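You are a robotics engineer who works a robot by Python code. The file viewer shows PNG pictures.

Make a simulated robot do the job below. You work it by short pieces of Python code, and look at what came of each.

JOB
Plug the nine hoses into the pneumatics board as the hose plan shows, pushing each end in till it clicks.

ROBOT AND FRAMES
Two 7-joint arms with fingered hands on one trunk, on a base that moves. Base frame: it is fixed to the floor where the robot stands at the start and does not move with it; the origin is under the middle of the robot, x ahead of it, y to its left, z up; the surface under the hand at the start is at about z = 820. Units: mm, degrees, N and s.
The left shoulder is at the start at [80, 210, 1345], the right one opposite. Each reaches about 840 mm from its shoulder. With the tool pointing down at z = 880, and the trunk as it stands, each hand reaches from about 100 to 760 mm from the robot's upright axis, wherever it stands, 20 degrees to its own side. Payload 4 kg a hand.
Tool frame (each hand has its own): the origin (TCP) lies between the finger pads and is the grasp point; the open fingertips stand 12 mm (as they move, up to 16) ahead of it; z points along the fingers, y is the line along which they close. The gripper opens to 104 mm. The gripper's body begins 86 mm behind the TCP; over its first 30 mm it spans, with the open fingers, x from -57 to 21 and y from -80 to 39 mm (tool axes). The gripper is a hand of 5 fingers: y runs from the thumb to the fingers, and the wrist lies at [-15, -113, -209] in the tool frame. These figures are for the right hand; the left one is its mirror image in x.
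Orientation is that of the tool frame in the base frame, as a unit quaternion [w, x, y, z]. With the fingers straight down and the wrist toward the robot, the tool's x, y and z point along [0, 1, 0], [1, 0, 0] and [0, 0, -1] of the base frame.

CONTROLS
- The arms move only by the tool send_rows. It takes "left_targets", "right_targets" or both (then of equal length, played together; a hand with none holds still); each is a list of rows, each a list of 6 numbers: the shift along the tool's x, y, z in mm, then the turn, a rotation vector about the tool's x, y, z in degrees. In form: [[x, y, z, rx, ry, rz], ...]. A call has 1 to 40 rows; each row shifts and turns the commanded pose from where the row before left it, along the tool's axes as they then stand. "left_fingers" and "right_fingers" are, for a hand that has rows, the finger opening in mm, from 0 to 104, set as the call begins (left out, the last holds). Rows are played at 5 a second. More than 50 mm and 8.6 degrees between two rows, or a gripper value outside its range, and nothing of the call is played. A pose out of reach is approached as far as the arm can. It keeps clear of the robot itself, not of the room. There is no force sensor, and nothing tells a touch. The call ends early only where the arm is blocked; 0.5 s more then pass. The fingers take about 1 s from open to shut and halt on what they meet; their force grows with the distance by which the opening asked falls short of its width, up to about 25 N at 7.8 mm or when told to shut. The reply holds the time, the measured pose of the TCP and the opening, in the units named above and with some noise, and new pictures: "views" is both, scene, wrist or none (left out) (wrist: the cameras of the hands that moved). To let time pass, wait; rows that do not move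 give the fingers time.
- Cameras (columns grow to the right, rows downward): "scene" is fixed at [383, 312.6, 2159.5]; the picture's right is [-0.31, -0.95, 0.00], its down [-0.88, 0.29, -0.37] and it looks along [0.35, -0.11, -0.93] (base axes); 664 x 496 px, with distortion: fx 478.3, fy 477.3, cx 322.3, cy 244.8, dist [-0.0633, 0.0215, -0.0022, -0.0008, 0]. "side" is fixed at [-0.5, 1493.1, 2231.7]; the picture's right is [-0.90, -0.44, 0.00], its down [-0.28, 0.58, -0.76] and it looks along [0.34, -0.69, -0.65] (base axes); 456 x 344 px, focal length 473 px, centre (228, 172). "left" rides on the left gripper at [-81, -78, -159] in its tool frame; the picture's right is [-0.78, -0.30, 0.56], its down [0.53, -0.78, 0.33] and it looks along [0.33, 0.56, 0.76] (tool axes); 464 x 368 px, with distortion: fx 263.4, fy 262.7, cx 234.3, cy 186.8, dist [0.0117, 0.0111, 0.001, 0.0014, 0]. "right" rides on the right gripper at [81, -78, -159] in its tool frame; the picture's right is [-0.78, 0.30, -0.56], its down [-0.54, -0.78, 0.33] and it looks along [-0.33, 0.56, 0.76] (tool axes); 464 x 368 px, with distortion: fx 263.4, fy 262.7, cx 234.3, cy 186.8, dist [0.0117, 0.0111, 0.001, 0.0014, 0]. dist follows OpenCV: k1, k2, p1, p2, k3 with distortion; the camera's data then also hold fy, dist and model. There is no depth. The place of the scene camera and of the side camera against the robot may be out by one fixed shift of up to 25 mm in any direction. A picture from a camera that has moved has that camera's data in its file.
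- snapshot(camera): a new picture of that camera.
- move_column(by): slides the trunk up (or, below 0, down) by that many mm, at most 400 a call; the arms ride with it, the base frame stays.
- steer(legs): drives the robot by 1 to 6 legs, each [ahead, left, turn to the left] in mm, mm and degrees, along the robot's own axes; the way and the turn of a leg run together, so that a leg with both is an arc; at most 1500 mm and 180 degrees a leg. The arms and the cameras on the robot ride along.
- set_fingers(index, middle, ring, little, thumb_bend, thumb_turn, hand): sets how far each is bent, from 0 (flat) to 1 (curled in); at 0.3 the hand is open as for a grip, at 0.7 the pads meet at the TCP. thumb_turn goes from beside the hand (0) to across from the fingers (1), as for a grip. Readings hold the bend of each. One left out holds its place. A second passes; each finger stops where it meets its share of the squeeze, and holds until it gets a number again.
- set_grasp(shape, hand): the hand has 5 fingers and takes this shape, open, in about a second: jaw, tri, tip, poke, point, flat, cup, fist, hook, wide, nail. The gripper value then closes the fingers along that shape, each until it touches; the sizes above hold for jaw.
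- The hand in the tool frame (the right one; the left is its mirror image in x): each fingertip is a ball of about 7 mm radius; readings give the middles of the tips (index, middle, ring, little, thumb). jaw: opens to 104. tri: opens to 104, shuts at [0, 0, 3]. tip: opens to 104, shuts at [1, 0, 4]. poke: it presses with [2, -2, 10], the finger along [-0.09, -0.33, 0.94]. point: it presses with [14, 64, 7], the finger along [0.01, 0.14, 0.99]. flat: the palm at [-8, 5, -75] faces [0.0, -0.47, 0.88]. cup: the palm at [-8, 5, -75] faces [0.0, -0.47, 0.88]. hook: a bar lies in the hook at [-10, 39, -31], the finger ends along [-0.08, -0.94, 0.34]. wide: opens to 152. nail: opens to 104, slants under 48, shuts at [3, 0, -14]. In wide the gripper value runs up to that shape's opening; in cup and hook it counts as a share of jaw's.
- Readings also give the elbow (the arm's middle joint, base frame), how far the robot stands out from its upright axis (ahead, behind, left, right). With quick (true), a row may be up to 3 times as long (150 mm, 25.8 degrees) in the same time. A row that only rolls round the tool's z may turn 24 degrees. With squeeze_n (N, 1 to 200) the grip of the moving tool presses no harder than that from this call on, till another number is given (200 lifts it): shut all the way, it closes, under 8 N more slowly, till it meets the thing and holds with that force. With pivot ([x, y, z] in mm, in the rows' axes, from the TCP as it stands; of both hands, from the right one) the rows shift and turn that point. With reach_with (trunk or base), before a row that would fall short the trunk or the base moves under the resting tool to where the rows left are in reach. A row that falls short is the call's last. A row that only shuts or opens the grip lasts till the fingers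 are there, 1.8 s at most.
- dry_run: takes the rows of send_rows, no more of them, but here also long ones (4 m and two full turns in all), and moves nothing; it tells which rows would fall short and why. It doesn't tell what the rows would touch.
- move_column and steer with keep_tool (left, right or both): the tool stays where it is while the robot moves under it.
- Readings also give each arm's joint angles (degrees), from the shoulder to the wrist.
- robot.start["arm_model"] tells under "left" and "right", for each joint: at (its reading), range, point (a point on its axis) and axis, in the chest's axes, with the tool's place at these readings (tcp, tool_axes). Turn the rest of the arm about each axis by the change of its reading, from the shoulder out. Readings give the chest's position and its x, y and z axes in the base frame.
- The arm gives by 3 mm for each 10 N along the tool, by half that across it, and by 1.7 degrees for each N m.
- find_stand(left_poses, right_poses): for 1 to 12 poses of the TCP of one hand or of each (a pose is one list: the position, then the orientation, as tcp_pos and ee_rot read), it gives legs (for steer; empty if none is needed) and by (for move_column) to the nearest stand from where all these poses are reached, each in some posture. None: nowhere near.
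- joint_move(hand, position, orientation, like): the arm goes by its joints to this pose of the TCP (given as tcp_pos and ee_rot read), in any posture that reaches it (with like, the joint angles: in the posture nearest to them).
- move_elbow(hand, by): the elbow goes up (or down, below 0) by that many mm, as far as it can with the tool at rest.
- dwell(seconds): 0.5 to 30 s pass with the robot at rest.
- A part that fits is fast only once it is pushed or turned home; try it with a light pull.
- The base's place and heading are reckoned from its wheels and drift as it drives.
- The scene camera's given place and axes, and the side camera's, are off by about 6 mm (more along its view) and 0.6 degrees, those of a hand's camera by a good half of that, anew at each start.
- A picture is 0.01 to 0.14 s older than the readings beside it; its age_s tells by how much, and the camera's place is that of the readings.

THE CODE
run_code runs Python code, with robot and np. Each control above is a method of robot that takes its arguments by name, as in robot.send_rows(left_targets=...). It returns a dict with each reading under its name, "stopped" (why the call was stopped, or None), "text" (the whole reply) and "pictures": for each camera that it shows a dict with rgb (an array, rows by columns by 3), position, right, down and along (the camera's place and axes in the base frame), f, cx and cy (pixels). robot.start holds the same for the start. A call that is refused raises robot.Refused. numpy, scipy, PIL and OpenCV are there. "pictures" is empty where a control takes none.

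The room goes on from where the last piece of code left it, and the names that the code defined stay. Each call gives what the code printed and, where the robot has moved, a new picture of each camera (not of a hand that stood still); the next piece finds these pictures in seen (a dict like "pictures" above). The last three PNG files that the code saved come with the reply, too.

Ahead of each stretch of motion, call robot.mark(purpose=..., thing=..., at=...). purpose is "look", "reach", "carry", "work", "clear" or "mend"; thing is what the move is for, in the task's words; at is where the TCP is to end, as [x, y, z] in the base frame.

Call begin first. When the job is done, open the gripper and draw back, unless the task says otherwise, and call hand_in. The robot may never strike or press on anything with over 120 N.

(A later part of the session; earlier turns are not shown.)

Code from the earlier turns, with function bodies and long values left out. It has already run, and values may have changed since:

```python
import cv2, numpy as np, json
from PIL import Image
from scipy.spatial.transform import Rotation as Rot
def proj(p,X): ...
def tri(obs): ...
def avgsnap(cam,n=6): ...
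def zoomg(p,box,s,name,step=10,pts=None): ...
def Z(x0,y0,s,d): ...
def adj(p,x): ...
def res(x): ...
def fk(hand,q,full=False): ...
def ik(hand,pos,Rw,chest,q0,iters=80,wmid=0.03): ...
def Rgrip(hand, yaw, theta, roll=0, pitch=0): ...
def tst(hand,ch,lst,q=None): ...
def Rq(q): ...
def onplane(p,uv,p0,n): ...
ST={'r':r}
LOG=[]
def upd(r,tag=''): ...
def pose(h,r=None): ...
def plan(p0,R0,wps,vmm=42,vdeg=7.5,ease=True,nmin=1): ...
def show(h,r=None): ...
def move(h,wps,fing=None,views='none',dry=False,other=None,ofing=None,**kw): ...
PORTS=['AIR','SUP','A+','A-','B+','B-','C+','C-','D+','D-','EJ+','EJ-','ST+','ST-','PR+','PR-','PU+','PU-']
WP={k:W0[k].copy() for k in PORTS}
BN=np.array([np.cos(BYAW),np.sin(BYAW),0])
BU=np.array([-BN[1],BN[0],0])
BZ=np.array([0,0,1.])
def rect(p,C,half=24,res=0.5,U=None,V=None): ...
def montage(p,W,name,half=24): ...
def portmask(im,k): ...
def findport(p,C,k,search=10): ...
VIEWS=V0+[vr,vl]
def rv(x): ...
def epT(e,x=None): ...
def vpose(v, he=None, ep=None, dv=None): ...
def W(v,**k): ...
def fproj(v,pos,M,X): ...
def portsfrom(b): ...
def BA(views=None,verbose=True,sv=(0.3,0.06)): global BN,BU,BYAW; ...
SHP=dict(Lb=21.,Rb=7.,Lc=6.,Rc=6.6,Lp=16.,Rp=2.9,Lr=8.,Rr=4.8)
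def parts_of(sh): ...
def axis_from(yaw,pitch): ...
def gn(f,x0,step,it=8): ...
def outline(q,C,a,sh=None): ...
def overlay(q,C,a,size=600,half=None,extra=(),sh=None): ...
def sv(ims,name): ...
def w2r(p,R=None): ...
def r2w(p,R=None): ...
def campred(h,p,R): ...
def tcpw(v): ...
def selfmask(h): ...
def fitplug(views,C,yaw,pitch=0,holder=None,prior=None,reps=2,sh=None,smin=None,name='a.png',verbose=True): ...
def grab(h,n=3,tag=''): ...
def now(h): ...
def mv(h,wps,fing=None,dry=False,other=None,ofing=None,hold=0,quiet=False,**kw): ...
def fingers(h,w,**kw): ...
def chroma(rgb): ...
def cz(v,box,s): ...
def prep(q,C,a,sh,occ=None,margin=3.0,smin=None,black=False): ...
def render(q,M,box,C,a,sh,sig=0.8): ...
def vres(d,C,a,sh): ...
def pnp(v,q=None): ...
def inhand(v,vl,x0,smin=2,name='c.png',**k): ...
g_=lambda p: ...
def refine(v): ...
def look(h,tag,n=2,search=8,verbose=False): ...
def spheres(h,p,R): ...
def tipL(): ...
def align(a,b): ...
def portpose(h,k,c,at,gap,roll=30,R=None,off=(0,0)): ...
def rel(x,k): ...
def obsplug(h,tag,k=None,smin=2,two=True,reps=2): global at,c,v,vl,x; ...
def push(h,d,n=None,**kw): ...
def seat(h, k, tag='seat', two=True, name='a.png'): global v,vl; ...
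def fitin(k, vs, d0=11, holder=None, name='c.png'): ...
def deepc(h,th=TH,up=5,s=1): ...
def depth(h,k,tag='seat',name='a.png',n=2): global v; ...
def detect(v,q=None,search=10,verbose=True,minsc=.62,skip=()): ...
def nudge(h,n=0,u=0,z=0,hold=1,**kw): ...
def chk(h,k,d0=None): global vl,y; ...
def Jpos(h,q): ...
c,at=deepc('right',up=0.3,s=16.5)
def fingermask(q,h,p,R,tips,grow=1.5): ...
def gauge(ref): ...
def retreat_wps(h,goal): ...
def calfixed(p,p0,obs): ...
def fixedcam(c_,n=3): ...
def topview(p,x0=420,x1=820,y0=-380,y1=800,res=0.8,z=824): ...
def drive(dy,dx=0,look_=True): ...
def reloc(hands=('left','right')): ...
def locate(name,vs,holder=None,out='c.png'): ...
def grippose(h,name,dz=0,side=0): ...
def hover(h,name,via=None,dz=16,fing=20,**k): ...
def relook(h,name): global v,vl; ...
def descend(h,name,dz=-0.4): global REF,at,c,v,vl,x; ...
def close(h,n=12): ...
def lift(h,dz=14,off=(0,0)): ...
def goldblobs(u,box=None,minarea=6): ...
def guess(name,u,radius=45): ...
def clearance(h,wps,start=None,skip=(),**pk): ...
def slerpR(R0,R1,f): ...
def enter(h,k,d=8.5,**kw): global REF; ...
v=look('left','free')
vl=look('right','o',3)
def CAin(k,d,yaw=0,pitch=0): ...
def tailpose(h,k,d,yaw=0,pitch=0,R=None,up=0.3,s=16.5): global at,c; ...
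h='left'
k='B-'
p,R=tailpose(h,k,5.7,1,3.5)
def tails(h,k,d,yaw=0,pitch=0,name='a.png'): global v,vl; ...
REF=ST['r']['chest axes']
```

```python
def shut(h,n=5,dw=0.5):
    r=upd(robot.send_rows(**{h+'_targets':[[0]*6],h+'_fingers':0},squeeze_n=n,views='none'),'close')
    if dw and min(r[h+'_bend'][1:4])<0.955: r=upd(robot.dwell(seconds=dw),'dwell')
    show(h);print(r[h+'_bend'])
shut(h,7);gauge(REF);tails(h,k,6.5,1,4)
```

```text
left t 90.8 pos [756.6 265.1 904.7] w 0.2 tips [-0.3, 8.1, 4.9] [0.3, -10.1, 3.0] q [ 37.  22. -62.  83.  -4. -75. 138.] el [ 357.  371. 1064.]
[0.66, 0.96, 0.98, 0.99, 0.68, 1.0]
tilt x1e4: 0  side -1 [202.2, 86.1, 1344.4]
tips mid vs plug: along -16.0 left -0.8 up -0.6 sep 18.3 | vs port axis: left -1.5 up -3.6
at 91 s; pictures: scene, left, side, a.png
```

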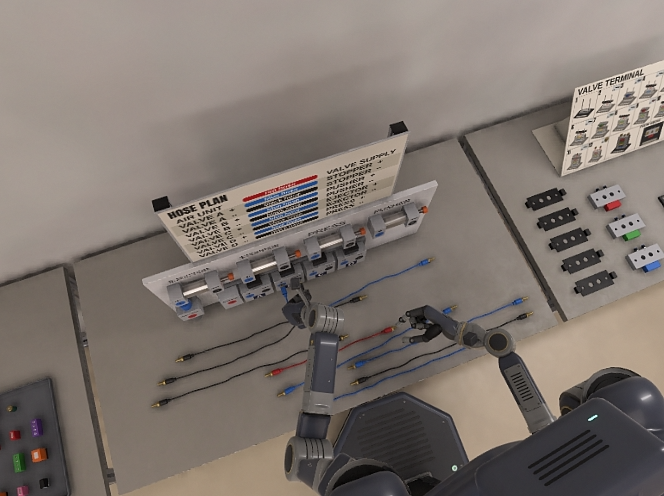

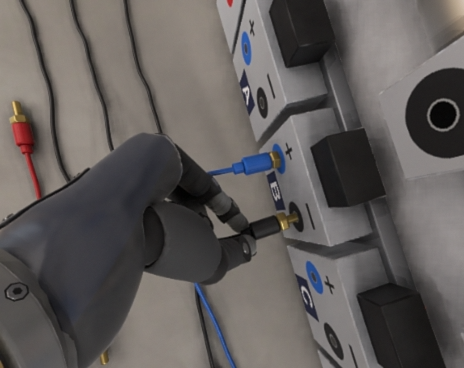

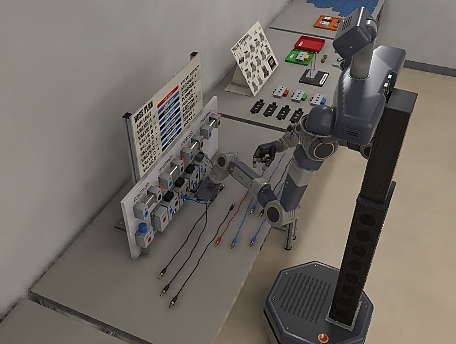

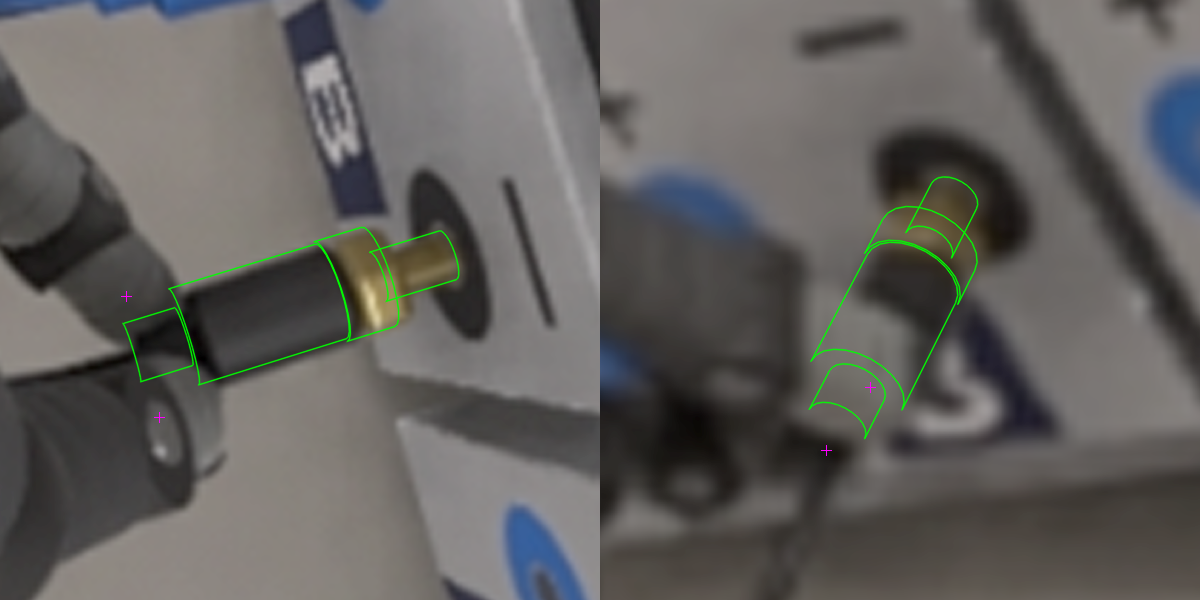

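```python
p0,R0=now(h);robot.mark(purpose='work',thing='push hose end home in valve B -',at=[float(t) for t in w2r(p0+BN*10+[0,1,3])])
mv(h,[(p0+BN*1.5+BU*1.0+BZ*2.6,R0),(p0+BN*7+BU*1.2+BZ*3.0,R0)],vmm=3,ease=False,squeeze_n=12);gauge(REF)
def dgold(h,k,name='a.png'):
    # depth from the gold collar only, fingers masked
    global v,vl
    o='left' if h=='right' else 'right'
    v=look(h,'seat');vl=look(o,'o',2);pw,Rw=tcpw(v);T=[pw+Rw@v['tips'][i] for i in(0,4)];m=(T[0]+T[1])/2
    q=W(v);occ=fingermask(q,h,pw,Rw,v['tips']);C=lambda d:WP[k]+BN*(d-tipL());sh=dict(SHP,Lp=1.0)
    dd=prep(q,C(12),BN,dict(sh,Lb=32),occ,margin=4)
    th=np.linspace(0,2*np.pi,24);uv=proj(q,WP[k]+12.5*(np.outer(np.cos(th),BU)+np.outer(np.sin(th),BZ)))-dd['box'][:2]
    mm=np.zeros(dd['mask'].shape,np.uint8);cv2.fillConvexPoly(mm,np.round(uv).astype(np.int32),1);dd['mask']&=(mm==0)
    ds=np.arange(4,19,.2);e=[(vres(dd,C(d),BN,sh)**2).sum() for d in ds];d=ds[np.argmin(e)]
    dh=(m-WP[k])@BN+tipL()+15.5
    print(k,'tips say depth %.1f, picture %.1f | tips left %.1f up %.1f sep %.1f'%(dh,d,(m-WP[k])@BU,(m-WP[k])[2],np.linalg.norm(T[0]-T[1])))
    sv([overlay(q,C(d),BN,500,sh=sh),overlay(q,C(d),BN,500,sh={kk:1e-3 for kk in sh}),overlay(W(vl),C(d),BN,500,sh=sh)],name);return dh,d
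dgold(h,k)
```

```text
3 rows err [-3.7 -2.2  0.1] [-0.18  0.56 -0.12]
left t 91.8 pos [760.8 265.6 907.8] w 0.1 tips [-0.9, 7.2, 4.9] [0.5, -9.9, 2.6] q [ 36.  24. -61.  82.  -3. -75. 138.] el [ 364.  376. 1069.]
tilt x1e4: 14  side -3 [200.6, 86.6, 1343.8]
B- tips say depth 8.9, picture 8.2 | tips left -0.6 up -0.5 sep 17.3
at 92 s; pictures: scene, side, a.png
```

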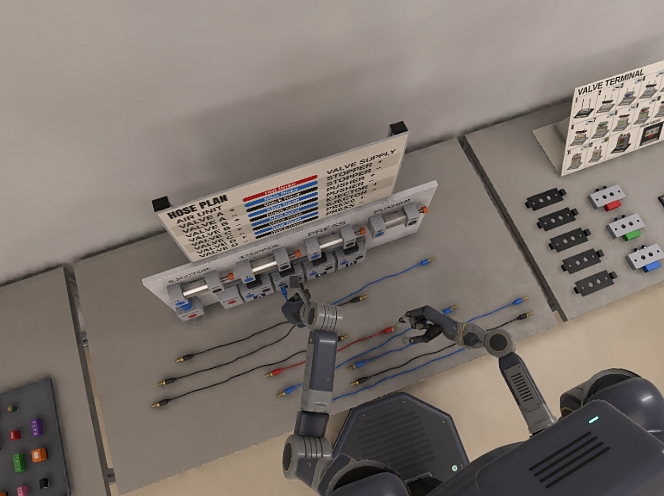

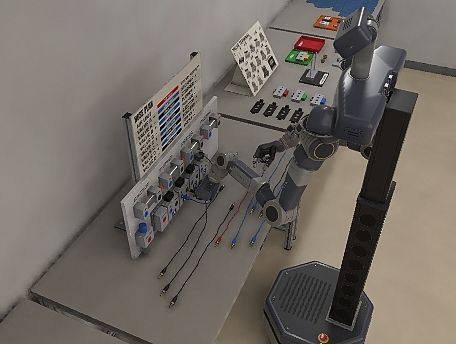

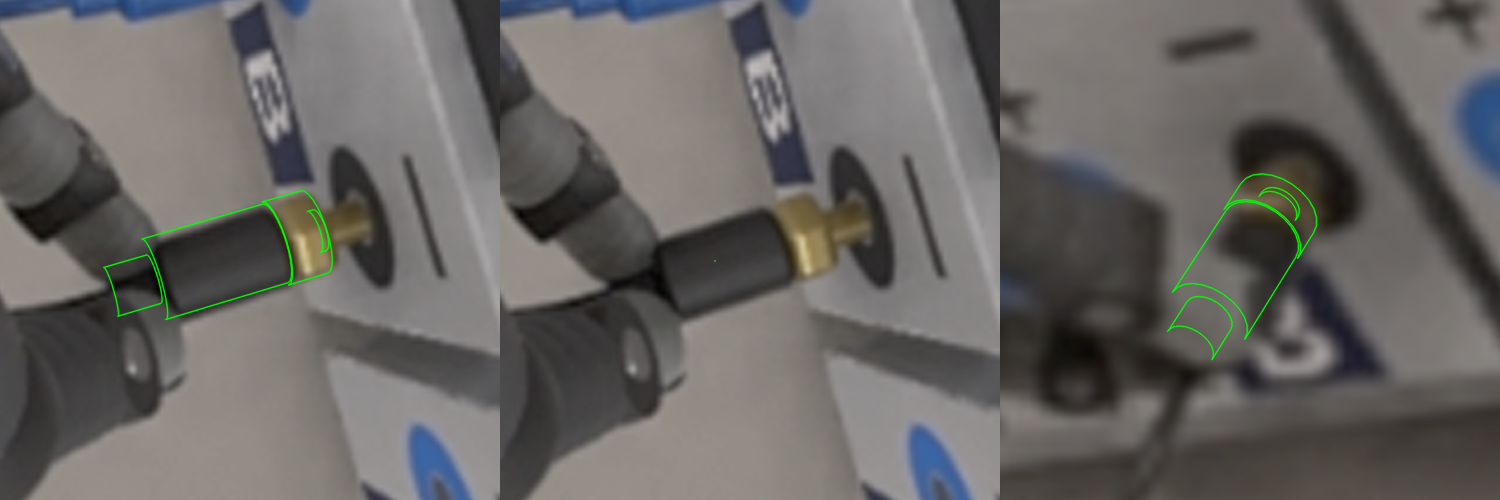

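```python
vl=look('right','o',6)
sv([overlay(W(vl),*CAin(k,8.2,0.5,pt),480,sh=dict(SHP,Lp=8),extra=[CAin(k,8.2,0.5,pt)[0]-CAin(k,8.2,0.5,pt)[1]*s for s in(22,26,30,35)]) for pt in(0,4)]+[overlay(W(vl),*CAin(k,8.2,1,0),480,sh={kk:1e-3 for kk in SHP})],'b.png')
```

```text
at 92 s; pictures: b.png
```

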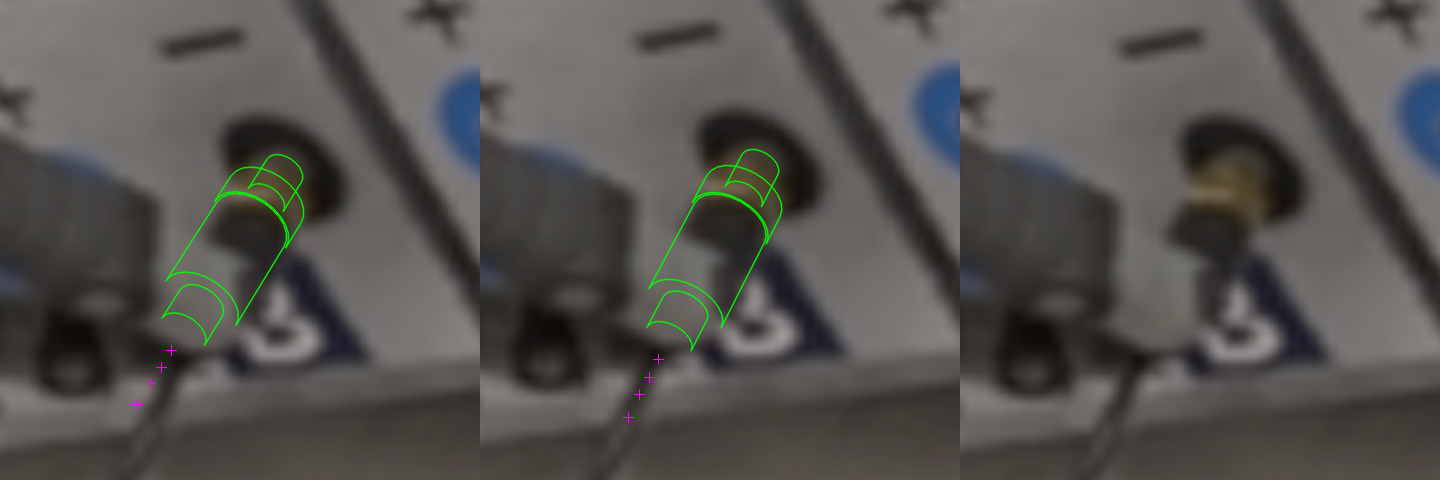

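```python
nudge(h,n=6,u=0,z=-0.6,hold=0,vmm=3,squeeze_n=9);gauge(REF);dgold(h,k)
```

```text
3 rows err [-5.1 -0.6  1.2] [0.02 0.35 0.03]
left t 92.8 pos [761.2 267.1 908. ] w 0.1 tips [-1.3, 8.2, 4.4] [1.7, -9.5, 3.7] q [ 35.  24. -61.  82.  -2. -75. 138.] el [ 366.  375. 1067.]
tilt x1e4: 30  side -2 [198.6, 86.0, 1344.0]
B- tips say depth 10.2, picture 8.4 | tips left -0.1 up -2.1 sep 18.0
at 93 s; pictures: scene, side, a.png
```

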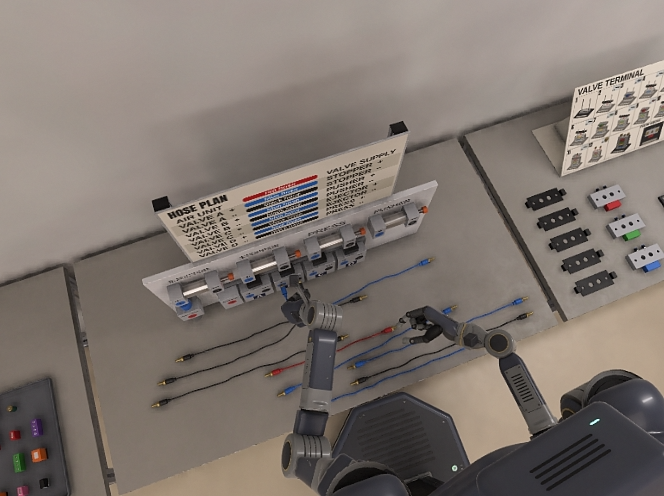

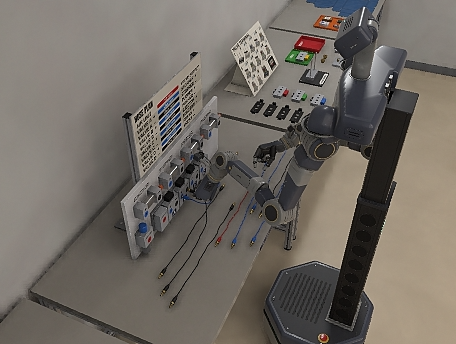

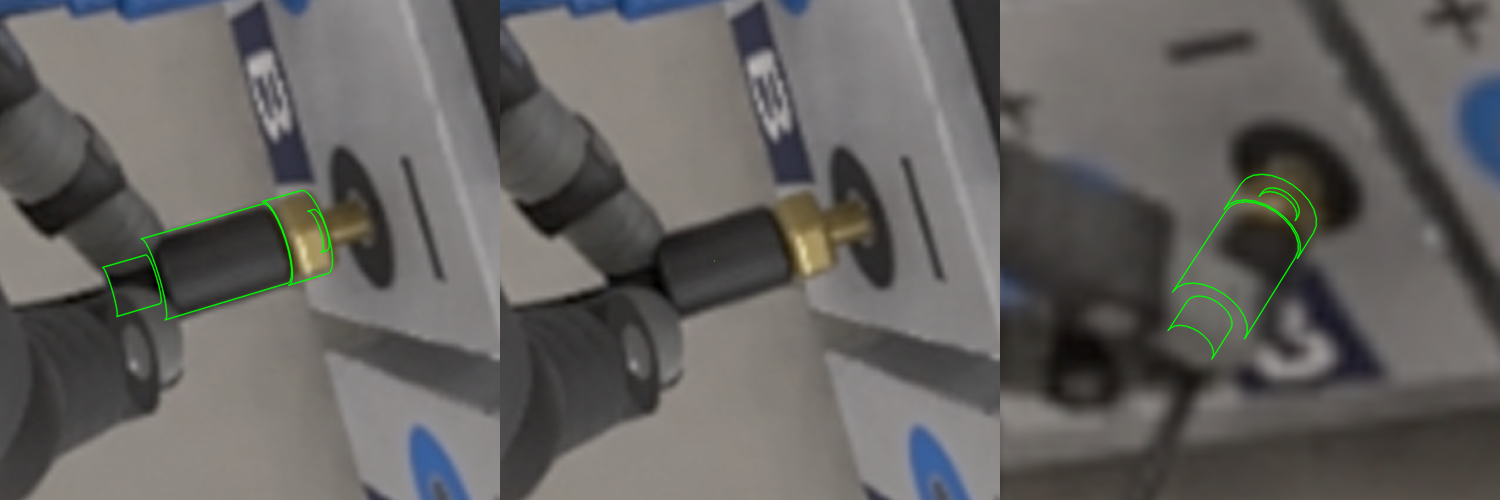

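```python
nudge(h,n=0,u=0.2,z=2.2,hold=0,vmm=1.2);gauge(REF);dgold(h,k)
```

```text
2 rows err [ 0.5 -2.4 -1.4] [-0.01  0.14 -0.15]
left t 93.3 pos [762.3 265.5 907.3] w 0.1 tips [-1.3, 8.2, 4.4] [3.0, -8.8, 3.1] q [ 35.  24. -60.  82.  -2. -76. 139.] el [ 370.  376. 1068.]
tilt x1e4: 26  side -3 [199.1, 86.2, 1343.9]
B- tips say depth 9.9, picture 8.6 | tips left 0.1 up -1.7 sep 17.6
at 93 s; pictures: scene, side, a.png
```

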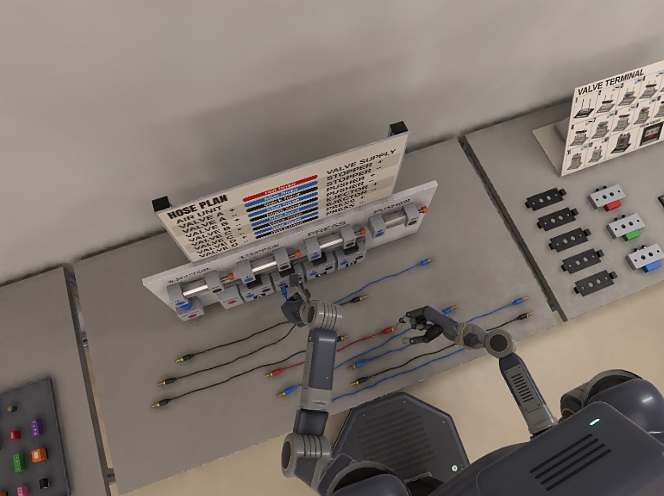

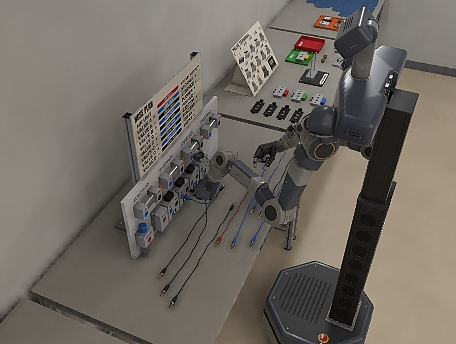

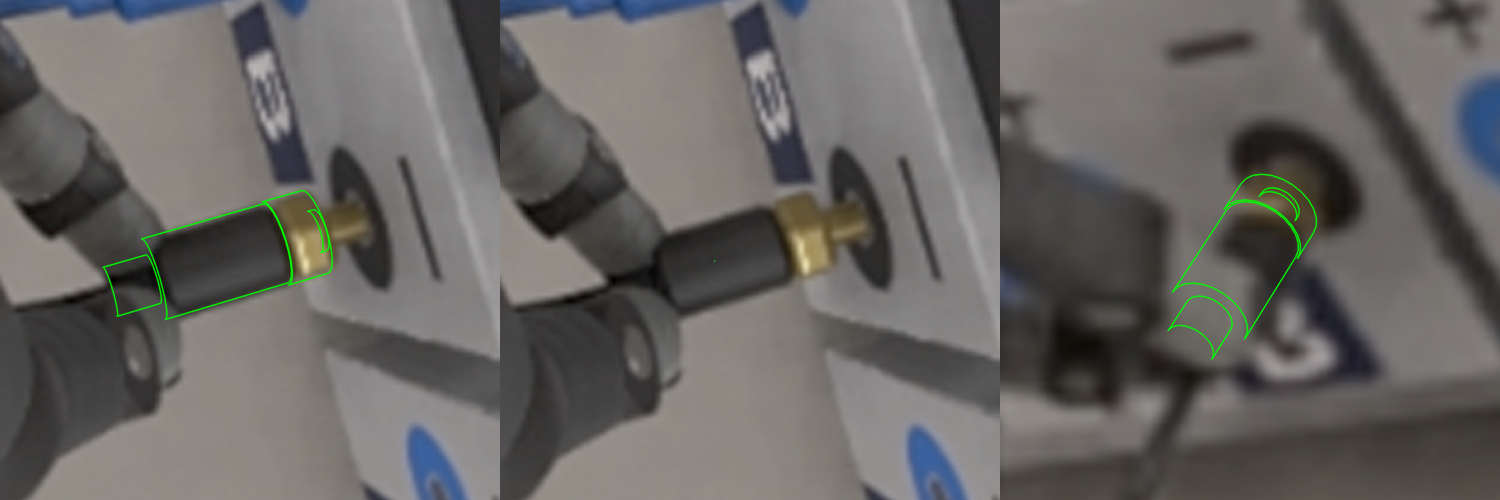

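```python
vs=[u for u in VIEWS if u['hand']=='right' and u['t']>=82]
print([(u['t'],u['tag']) for u in vs])
uv=proj(W(vs[-1]),WP[k]-BN*28)[0];print(uv,np.linalg.norm(W(vs[-1])['position']-WP[k]),W(vs[-1])['position'])
box=(uv[0]-22,uv[1]-22,uv[0]+22,uv[1]+22)
sel=[vs[i] for i in(2,3,4,6,7,8,-2,-1)]
def pic(u):
    im=zoomg(dict(rgb=np.clip(255*(u['rgb']/160.)**.7,0,255).astype(np.uint8)),box,8.5 if 0 else 8,None,step=0,pts=[proj(W(vs[-1]),WP[k]-BN*s)[0] for s in(0,20,30,40,50,60)]);cv2.putText(im,str(u['t']),(5,15),0,.5,(255,255,0),1);return im
ims=[pic(u) for u in sel];Image.fromarray(np.vstack([np.hstack(ims[:4]),np.hstack(ims[4:])])).save('a.png')
```

```text
[(82.0, 'pre o'), (83.6, 'o'), (84.8, 'o'), (86.0, 'o'), (87.1, 'o'), (88.3, 'o'), (89.5, 'o'), (90.8, 'o'), (91.8, 'o'), (91.8, 'o'), (92.8, 'o'), (93.3, 'o')]
[168.32681718 128.92144902] 481.6031492317216 [ 487.1718641   -36.47166218 1105.61440766]
at 93 s; pictures: a.png
```

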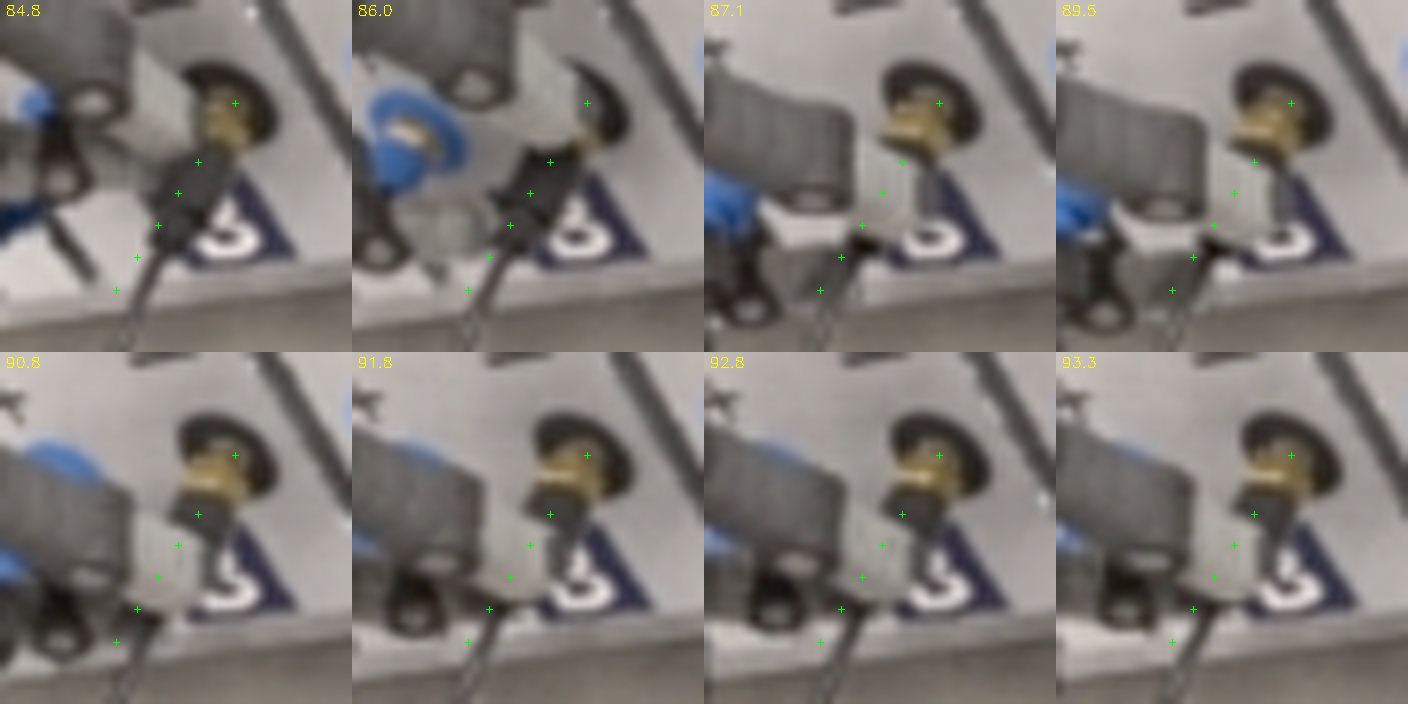

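```python
for u in (vs[0],vs[-1]):
    q=W(u);print(u['t'],np.round(u['dv'],2),{kk:np.round(proj(q,WP[kk])[0]-o,2).tolist() for kk,o in u['obs'].items()})
u=vs[0];q=W(u)
im1=zoomg(g_(u),(130,85,210,165),9,None,step=0,pts=[proj(q,WP[kk])[0] for kk in PORTS])
u=vs[-1];q=W(u)
im2=zoomg(g_(u),(130,85,210,165),9,None,step=0,pts=[proj(q,WP[kk])[0] for kk in PORTS])
sv([im1,im2],'a.png')
```

```text
82.0 [ 0.07  2.22 -0.37 -0.04 -0.01 -0.  ] {'AIR': [0.07, -0.01], 'B-': [0.07, -0.02], 'C+': [-0.01, -0.02], 'C-': [0.05, -0.02], 'D+': [-0.03, 0.0], 'D-': [-0.08, 0.05], 'ST-': [-0.05, 0.02], 'PR+': [-0.02, -0.0]}
93.3 [ 0.8   0.67 -0.06  0.   -0.01 -0.1 ] {'AIR': [0.06, -0.02], 'C+': [-0.03, -0.03], 'C-': [0.01, -0.01], 'D+': [0.01, 0.01], 'D-': [-0.07, 0.05], 'ST-': [0.03, 0.03], 'PR+': [-0.01, -0.05]}
at 93 s; pictures: a.png
```

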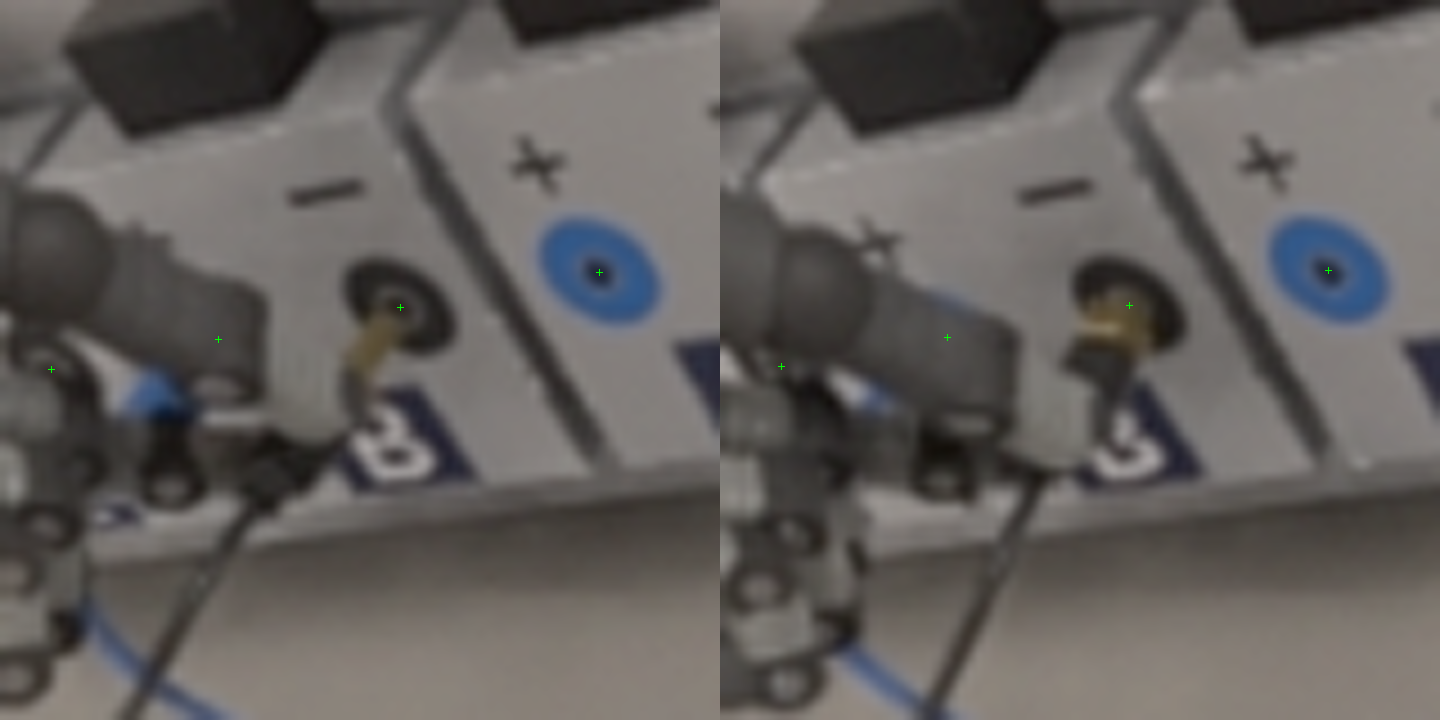

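```python
nudge(h,n=-4,u=0.3,z=1.3,hold=0,vmm=2.2);gauge(REF);dgold(h,k)
def pitches(k,d,pts=(0,2,4),yaw=0.5,name='b.png'):
    sv([overlay(W(vl),*CAin(k,d,yaw,pt),480,sh=dict(SHP,Lp=max(16.4-d,1.1)),extra=[CAin(k,d,yaw,pt)[0]-CAin(k,d,yaw,pt)[1]*s for s in(22,26,30,35)]) for pt in pts],name)
pitches(k,9)
```

```text
2 rows err [ 4.3 -1.3  2.1] [-0.01  0.05 -0.15]
left t 94.0 pos [762.5 266.5 910.6] w 0.1 tips [-1.3, 8.2, 4.4] [2.2, -9.5, 3.0] q [ 36.  24. -60.  82.  -2. -76. 138.] el [ 364.  376. 1067.]
tilt x1e4: 11  side -3 [200.9, 87.1, 1344.3]
B- tips say depth 11.1, picture 9.8 | tips left 0.0 up 0.6 sep 18.1
at 94 s; pictures: scene, side, a.png, b.png
```

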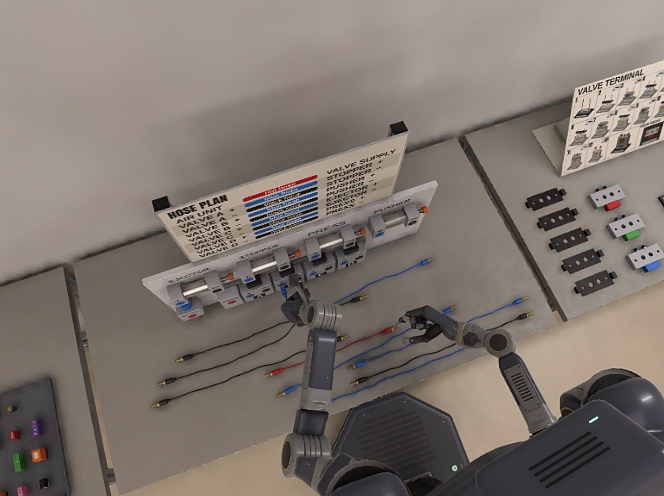

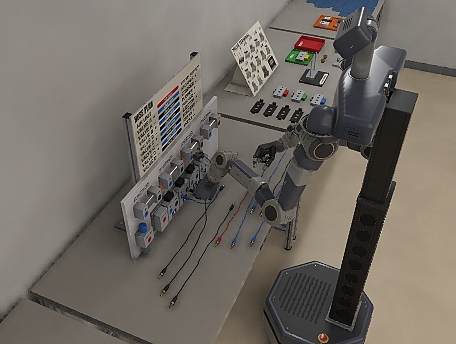

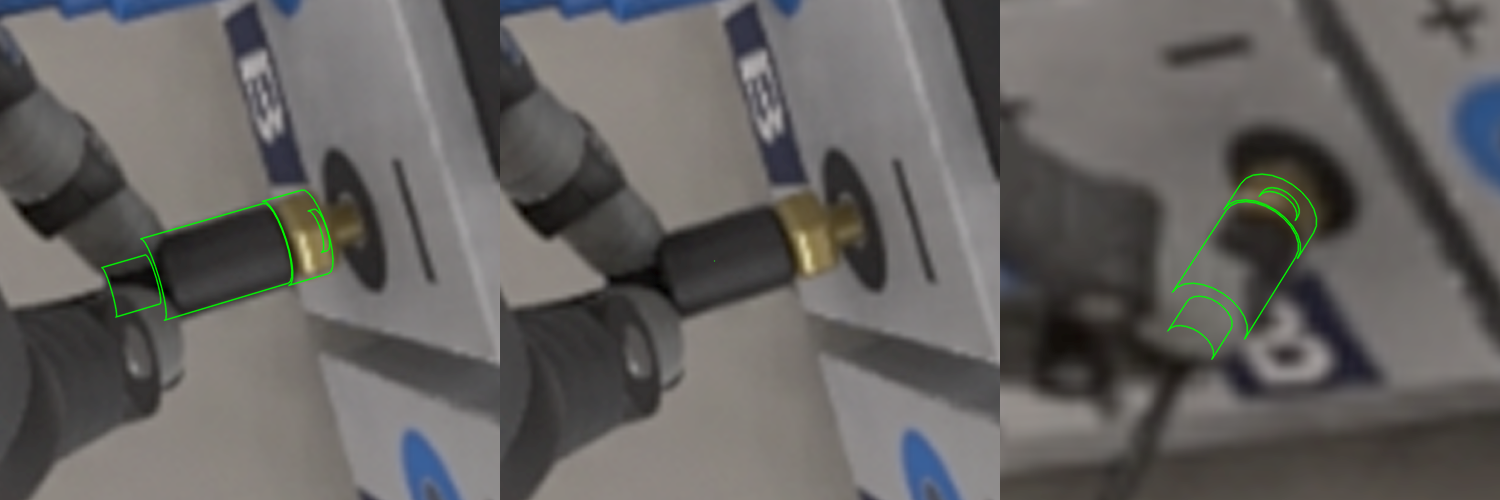

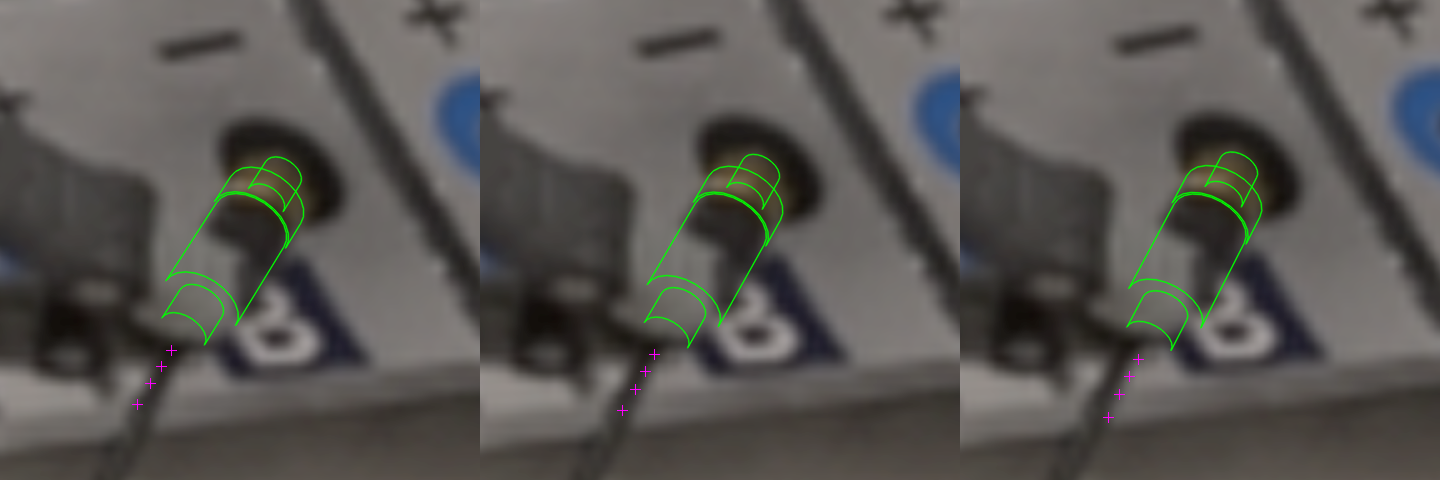

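```python
nudge(h,n=10.5,u=0,z=0.8,hold=1,vmm=4);gauge(REF);dgold(h,k)
```

```text
3 rows err [-3.5 -0.6  0.4] [0.05 0.5  0.07]
left t 94.9 pos [770.  267.5 910.3] w 0.1 tips [-1.3, 8.2, 4.4] [2.2, -9.5, 3.0] q [ 34.  26. -60.  80.  -1. -76. 139.] el [ 372.  377. 1070.]
tilt x1e4: 31  side -5 [198.9, 85.8, 1346.1]
B- tips say depth 16.6, picture 14.4 | tips left 0.6 up 1.6 sep 18.1
at 95 s; pictures: scene, left, side, a.png
```

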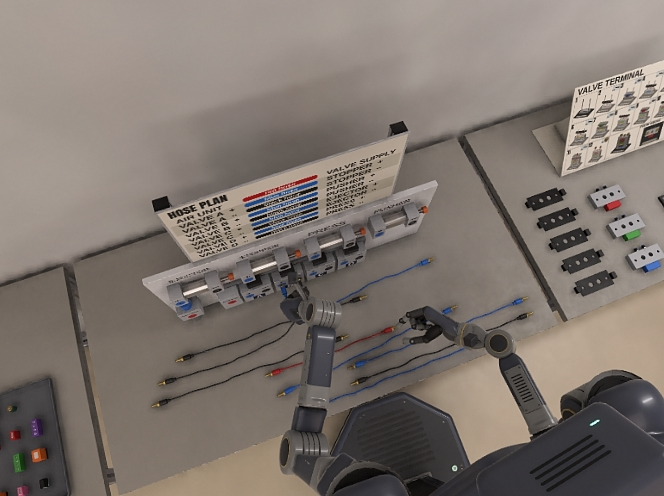

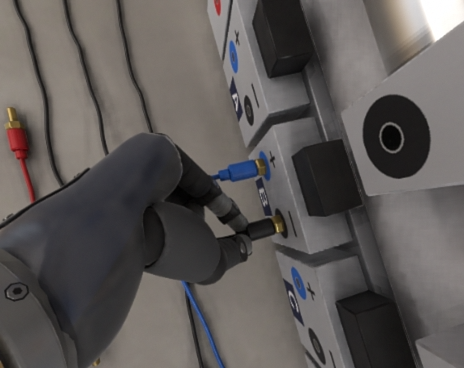

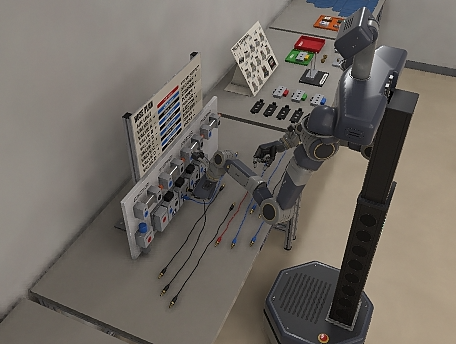

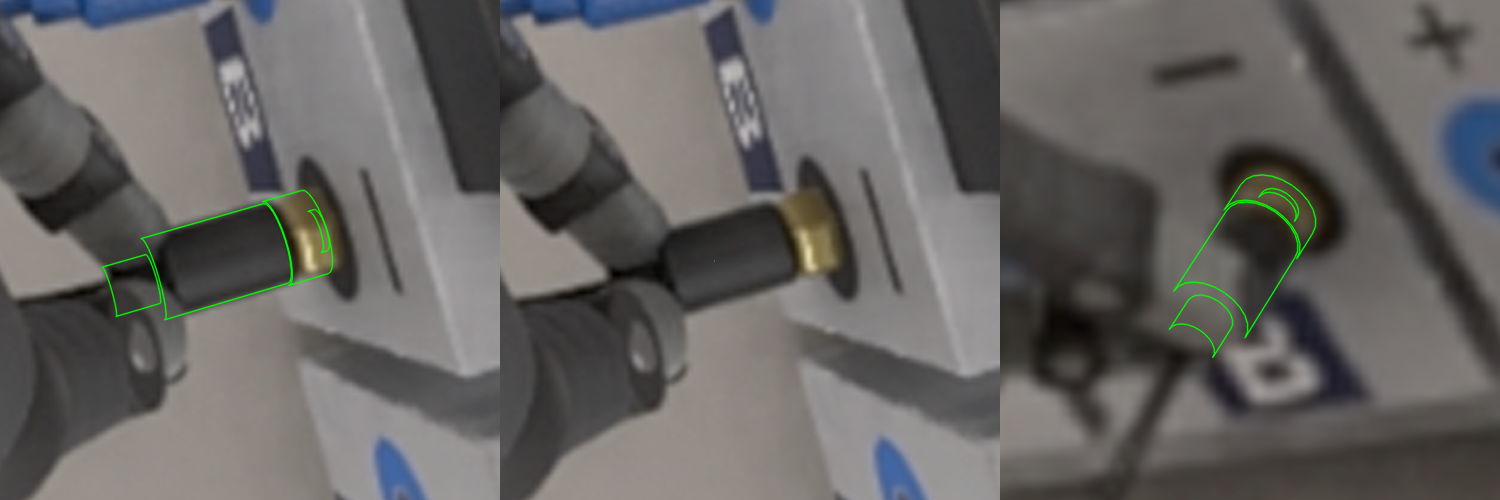

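```python
def collar(u,k,plot=False):
    q=W(u);w=q['position']-WP[k];e1=w-BN*(w@BN);e1/=np.linalg.norm(e1);e2=np.cross(BN,e1)
    ss=np.arange(-26,1,.1);out=[]
    for ph in np.radians([-35,-20,0,20,35]):
        X=WP[k]+np.outer(ss,BN)+6.55*(np.cos(ph)*e1+np.sin(ph)*e2);uv=proj(q,X).astype(np.float32)
        out.append(cv2.remap(q['rgb'].astype(np.float32),uv[None,:,0],uv[None,:,1],cv2.INTER_CUBIC)[0])
    I=np.mean(out,0);g=I[:,1]-I[:,2]  # yellow: green over blue
    g=np.convolve(g,np.ones(5)/5,'same');i=g[5:-5].argmax()+5;top=np.median(g[g>g[i]*.6]);j=i
    while j>0 and g[j]>top*.5: j-=1
    base=np.median(g[max(j-60,0):max(j-30,1)]);lv=(base+top)/2;j=i
    while j>0 and g[j]>lv: j-=1
    return round(float(ss[j]+SHP['Lc']+SHP['Lp']),1)
v=look('left','seat',6)
print({kk:collar(v,kk) for kk in('B+','B-')},{kk:collar(vl,kk) for kk in('B-',)})
for u in [u for u in VIEWS if u['hand']=='left' and u['t']>=83]: print(u['t'],collar(u,'B+'),collar(u,'B-'),end=' | ')
sv([overlay(W(v),*CAin(kk,15.5),600,sh=dict(SHP,Lp=1.05)) for kk in('B+','B-')],'a.png')
```

```text
{'B+': 15.0, 'B-': 15.6} {'B-': 13.1}
83.6 15.4 5.8 | 84.8 13.9 8.4 | 86.0 13.5 6.7 | 87.1 14.9 7.5 | 88.3 14.9 7.4 | 89.5 14.9 7.3 | 90.8 14.9 7.3 | 91.8 14.9 8.5 | 92.8 14.9 8.8 | 93.3 14.9 8.9 | 94.0 15.0 10.4 | 94.9 14.9 15.6 | 94.9 15.0 15.6 |
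at 95 s; pictures: a.png
```

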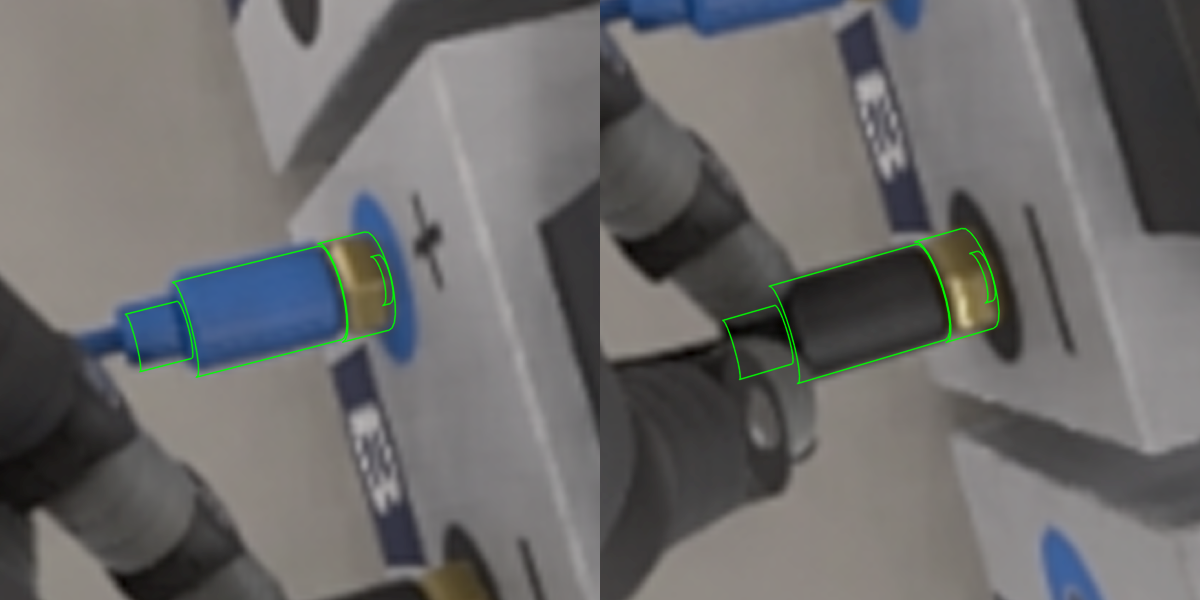

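```python
robot.mark(purpose='work',thing='light pull on hose end in valve B -',at=[float(t) for t in w2r(now(h)[0]-BN*5)])
nudge(h,n=-14,z=-1.5,hold=0,vmm=5);gauge(REF);v=look(h,'pull',4);print('collar',collar(v,k))
ps=fixedcam('scene');Image.fromarray(topview(ps,380,900,-420,820,0.9)).save('a.png')
Image.fromarray(topview(W(vl:=look('right','o',4)),600,820,-50,350,0.33)).save('b.png')
```

```text
3 rows err [12.  -1.8 -0. ] [-0.08 -0.65 -0.26]
left t 95.8 pos [766.5 266.2 908.6] w 0.1 tips [-0.8, 6.7, 4.7] [0.4, -9.5, 2.8] q [ 37.  24. -62.  82.  -2. -75. 139.] el [ 367.  380. 1069.]
tilt x1e4: -7  side -4 [203.2, 86.7, 1345.7]
collar 12.2
at 96 s; pictures: scene, right, side, a.png, b.png
```

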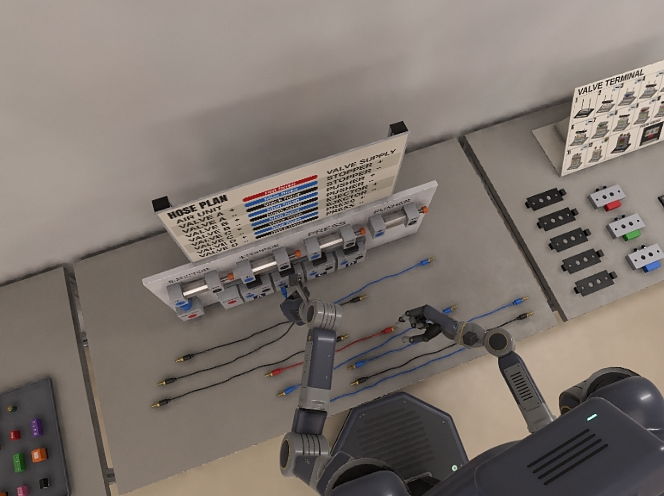

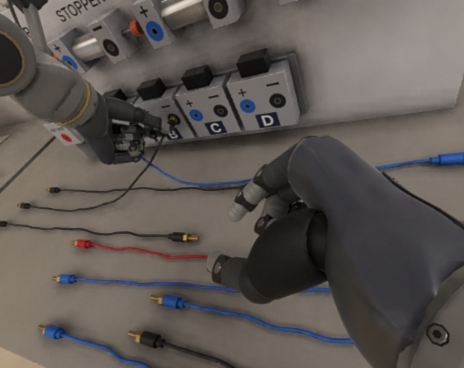

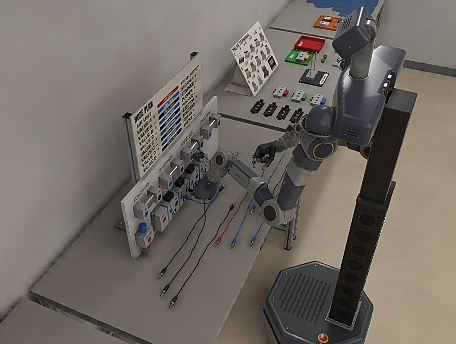

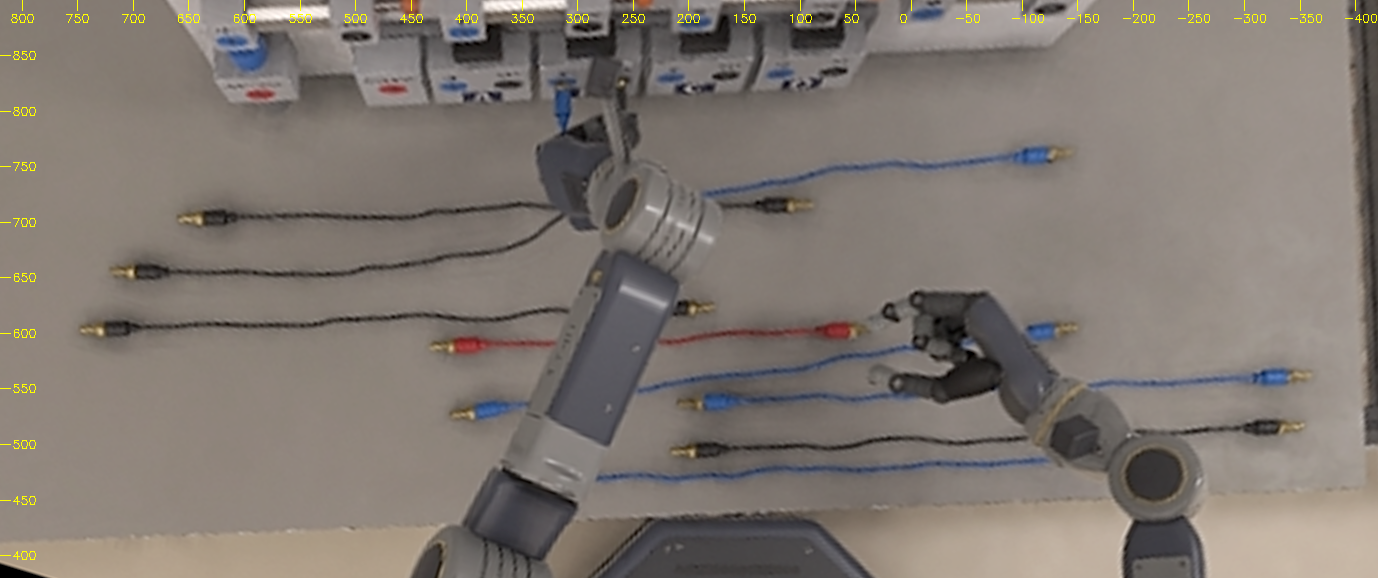

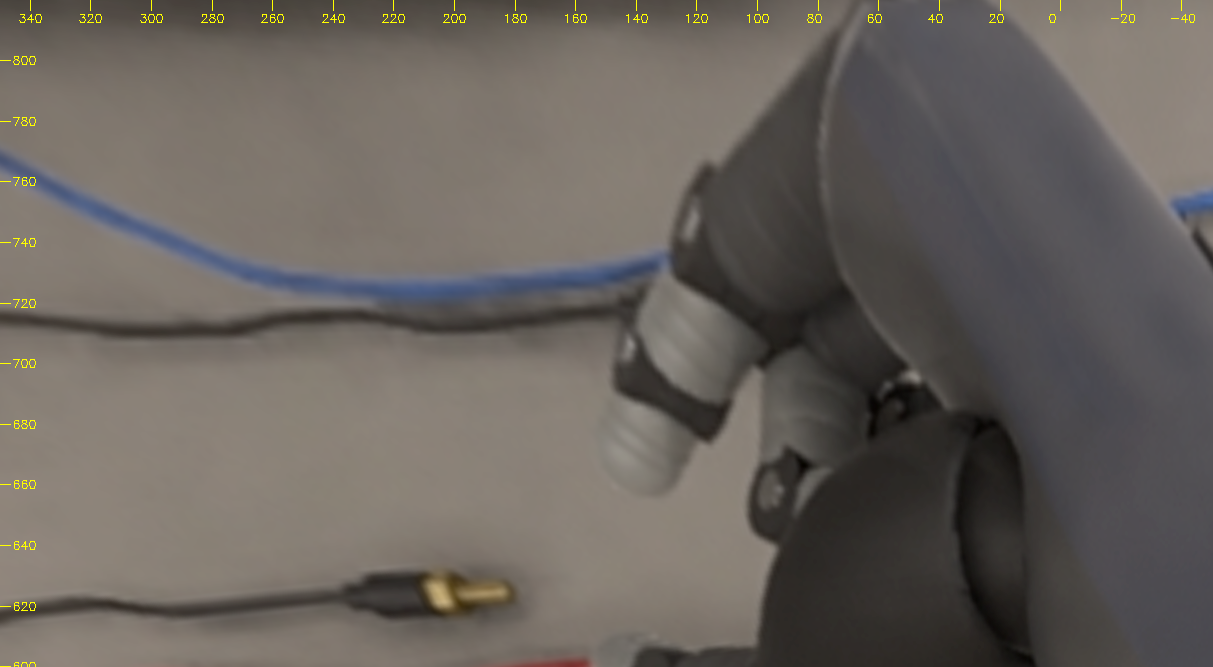

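```python
print(list(v['obs']),np.round(v['dv'],2));dgold(h,k);print(collar(v,k),collar(v,'B+'))
sv([overlay(W(v),*CAin(kk,15.5),600,sh=dict(SHP,Lp=1.05)) for kk in('B+','B-')],'b.png')
for t,l in LOG:
    if 40<l['t']<62: print(t,l['t'],np.round(l['right_tcp_pos'],1),round(l['chest axes'][0][2]*1e4),l['right_fingertips'][0],l['right_fingertips'][4])
```

```text
[] [0. 0. 0. 0. 0. 0.]
B- tips say depth 12.1, picture 11.4 | tips left -1.0 up 1.5 sep 16.4
12.2 11.9
move right 41.7 [773.9 316.  907.1] -21 [0.4, 18.8, 4.5] [-0.4, -20.4, 3.4]
move right 42.1 [775.9 314.  908.3] -20 [0.4, 18.8, 4.5] [-0.4, -20.4, 3.4]
fingers 43.6 [776.7 312.5 907.7] -20 [2.5, 10.9, 4.0] [1.4, -12.4, 1.6]
dwell 44.1 [777.  312.6 907.9] -21 [1.4, 11.1, 4.3] [0.4, -13.0, 1.9]
move right 45.0 [773.  312.2 905.9] -24 [1.4, 11.1, 4.3] [1.6, -13.4, 3.8]
move right 45.9 [776.9 311.6 905.6] -3 [1.0, 10.0, 4.1] [-1.4, -11.8, 1.8]
move right 46.4 [777.4 311.6 908.2] -2 [1.0, 10.0, 4.1] [-1.4, -11.8, 1.8]
move right 47.0 [777.1 313.8 908.9] -12 [0.9, 11.0, 4.0] [-0.1, -11.5, 2.2]
move right 47.9 [783.7 309.8 915.3] -9 [2.0, 6.4, 2.6] [3.0, -4.9, 0.3]
fingers 49.2 [785.8 315.4 914.9] -20 [0.2, 18.5, 3.7] [0.0, -18.9, 3.3]
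move right 50.3 [761.1 311.4 907.1] -20 [0.2, 18.5, 3.7] [0.0, -18.9, 3.3]
move right 52.3 [761.3 310.4 907.3] -20 [1.8, 8.2, 4.8] [-0.7, -11.1, 3.2]
move right 53.4 [762.4 310.6 911.1] -3 [1.8, 8.2, 4.8] [-1.7, -8.9, 2.6]
move right 54.0 [767.1 311.1 908.9] -1 [1.8, 8.2, 4.8] [-1.7, -8.9, 2.6]
move right 54.5 [767.3 311.1 908.7] 11 [1.8, 8.2, 4.8] [-1.7, -8.9, 2.6]
move right 55.7 [763.7 312.3 909.5] -25 [2.3, 6.7, 3.9] [1.0, -8.7, 1.8]
move right 56.6 [758.3 310.1 911.5] -14 [1.5, 3.6, 4.2] [0.5, -7.2, 3.1]
move right 60.0 [566.3 286.5 952.7] -11 [0.4, 20.1, 4.3] [-0.4, -20.3, 4.0]
drive 61.9 [566.8  56.6 952.9] -10 [0.4, 20.1, 4.3] [-0.4, -20.3, 4.0]
at 96 s; pictures: a.png, b.png
```

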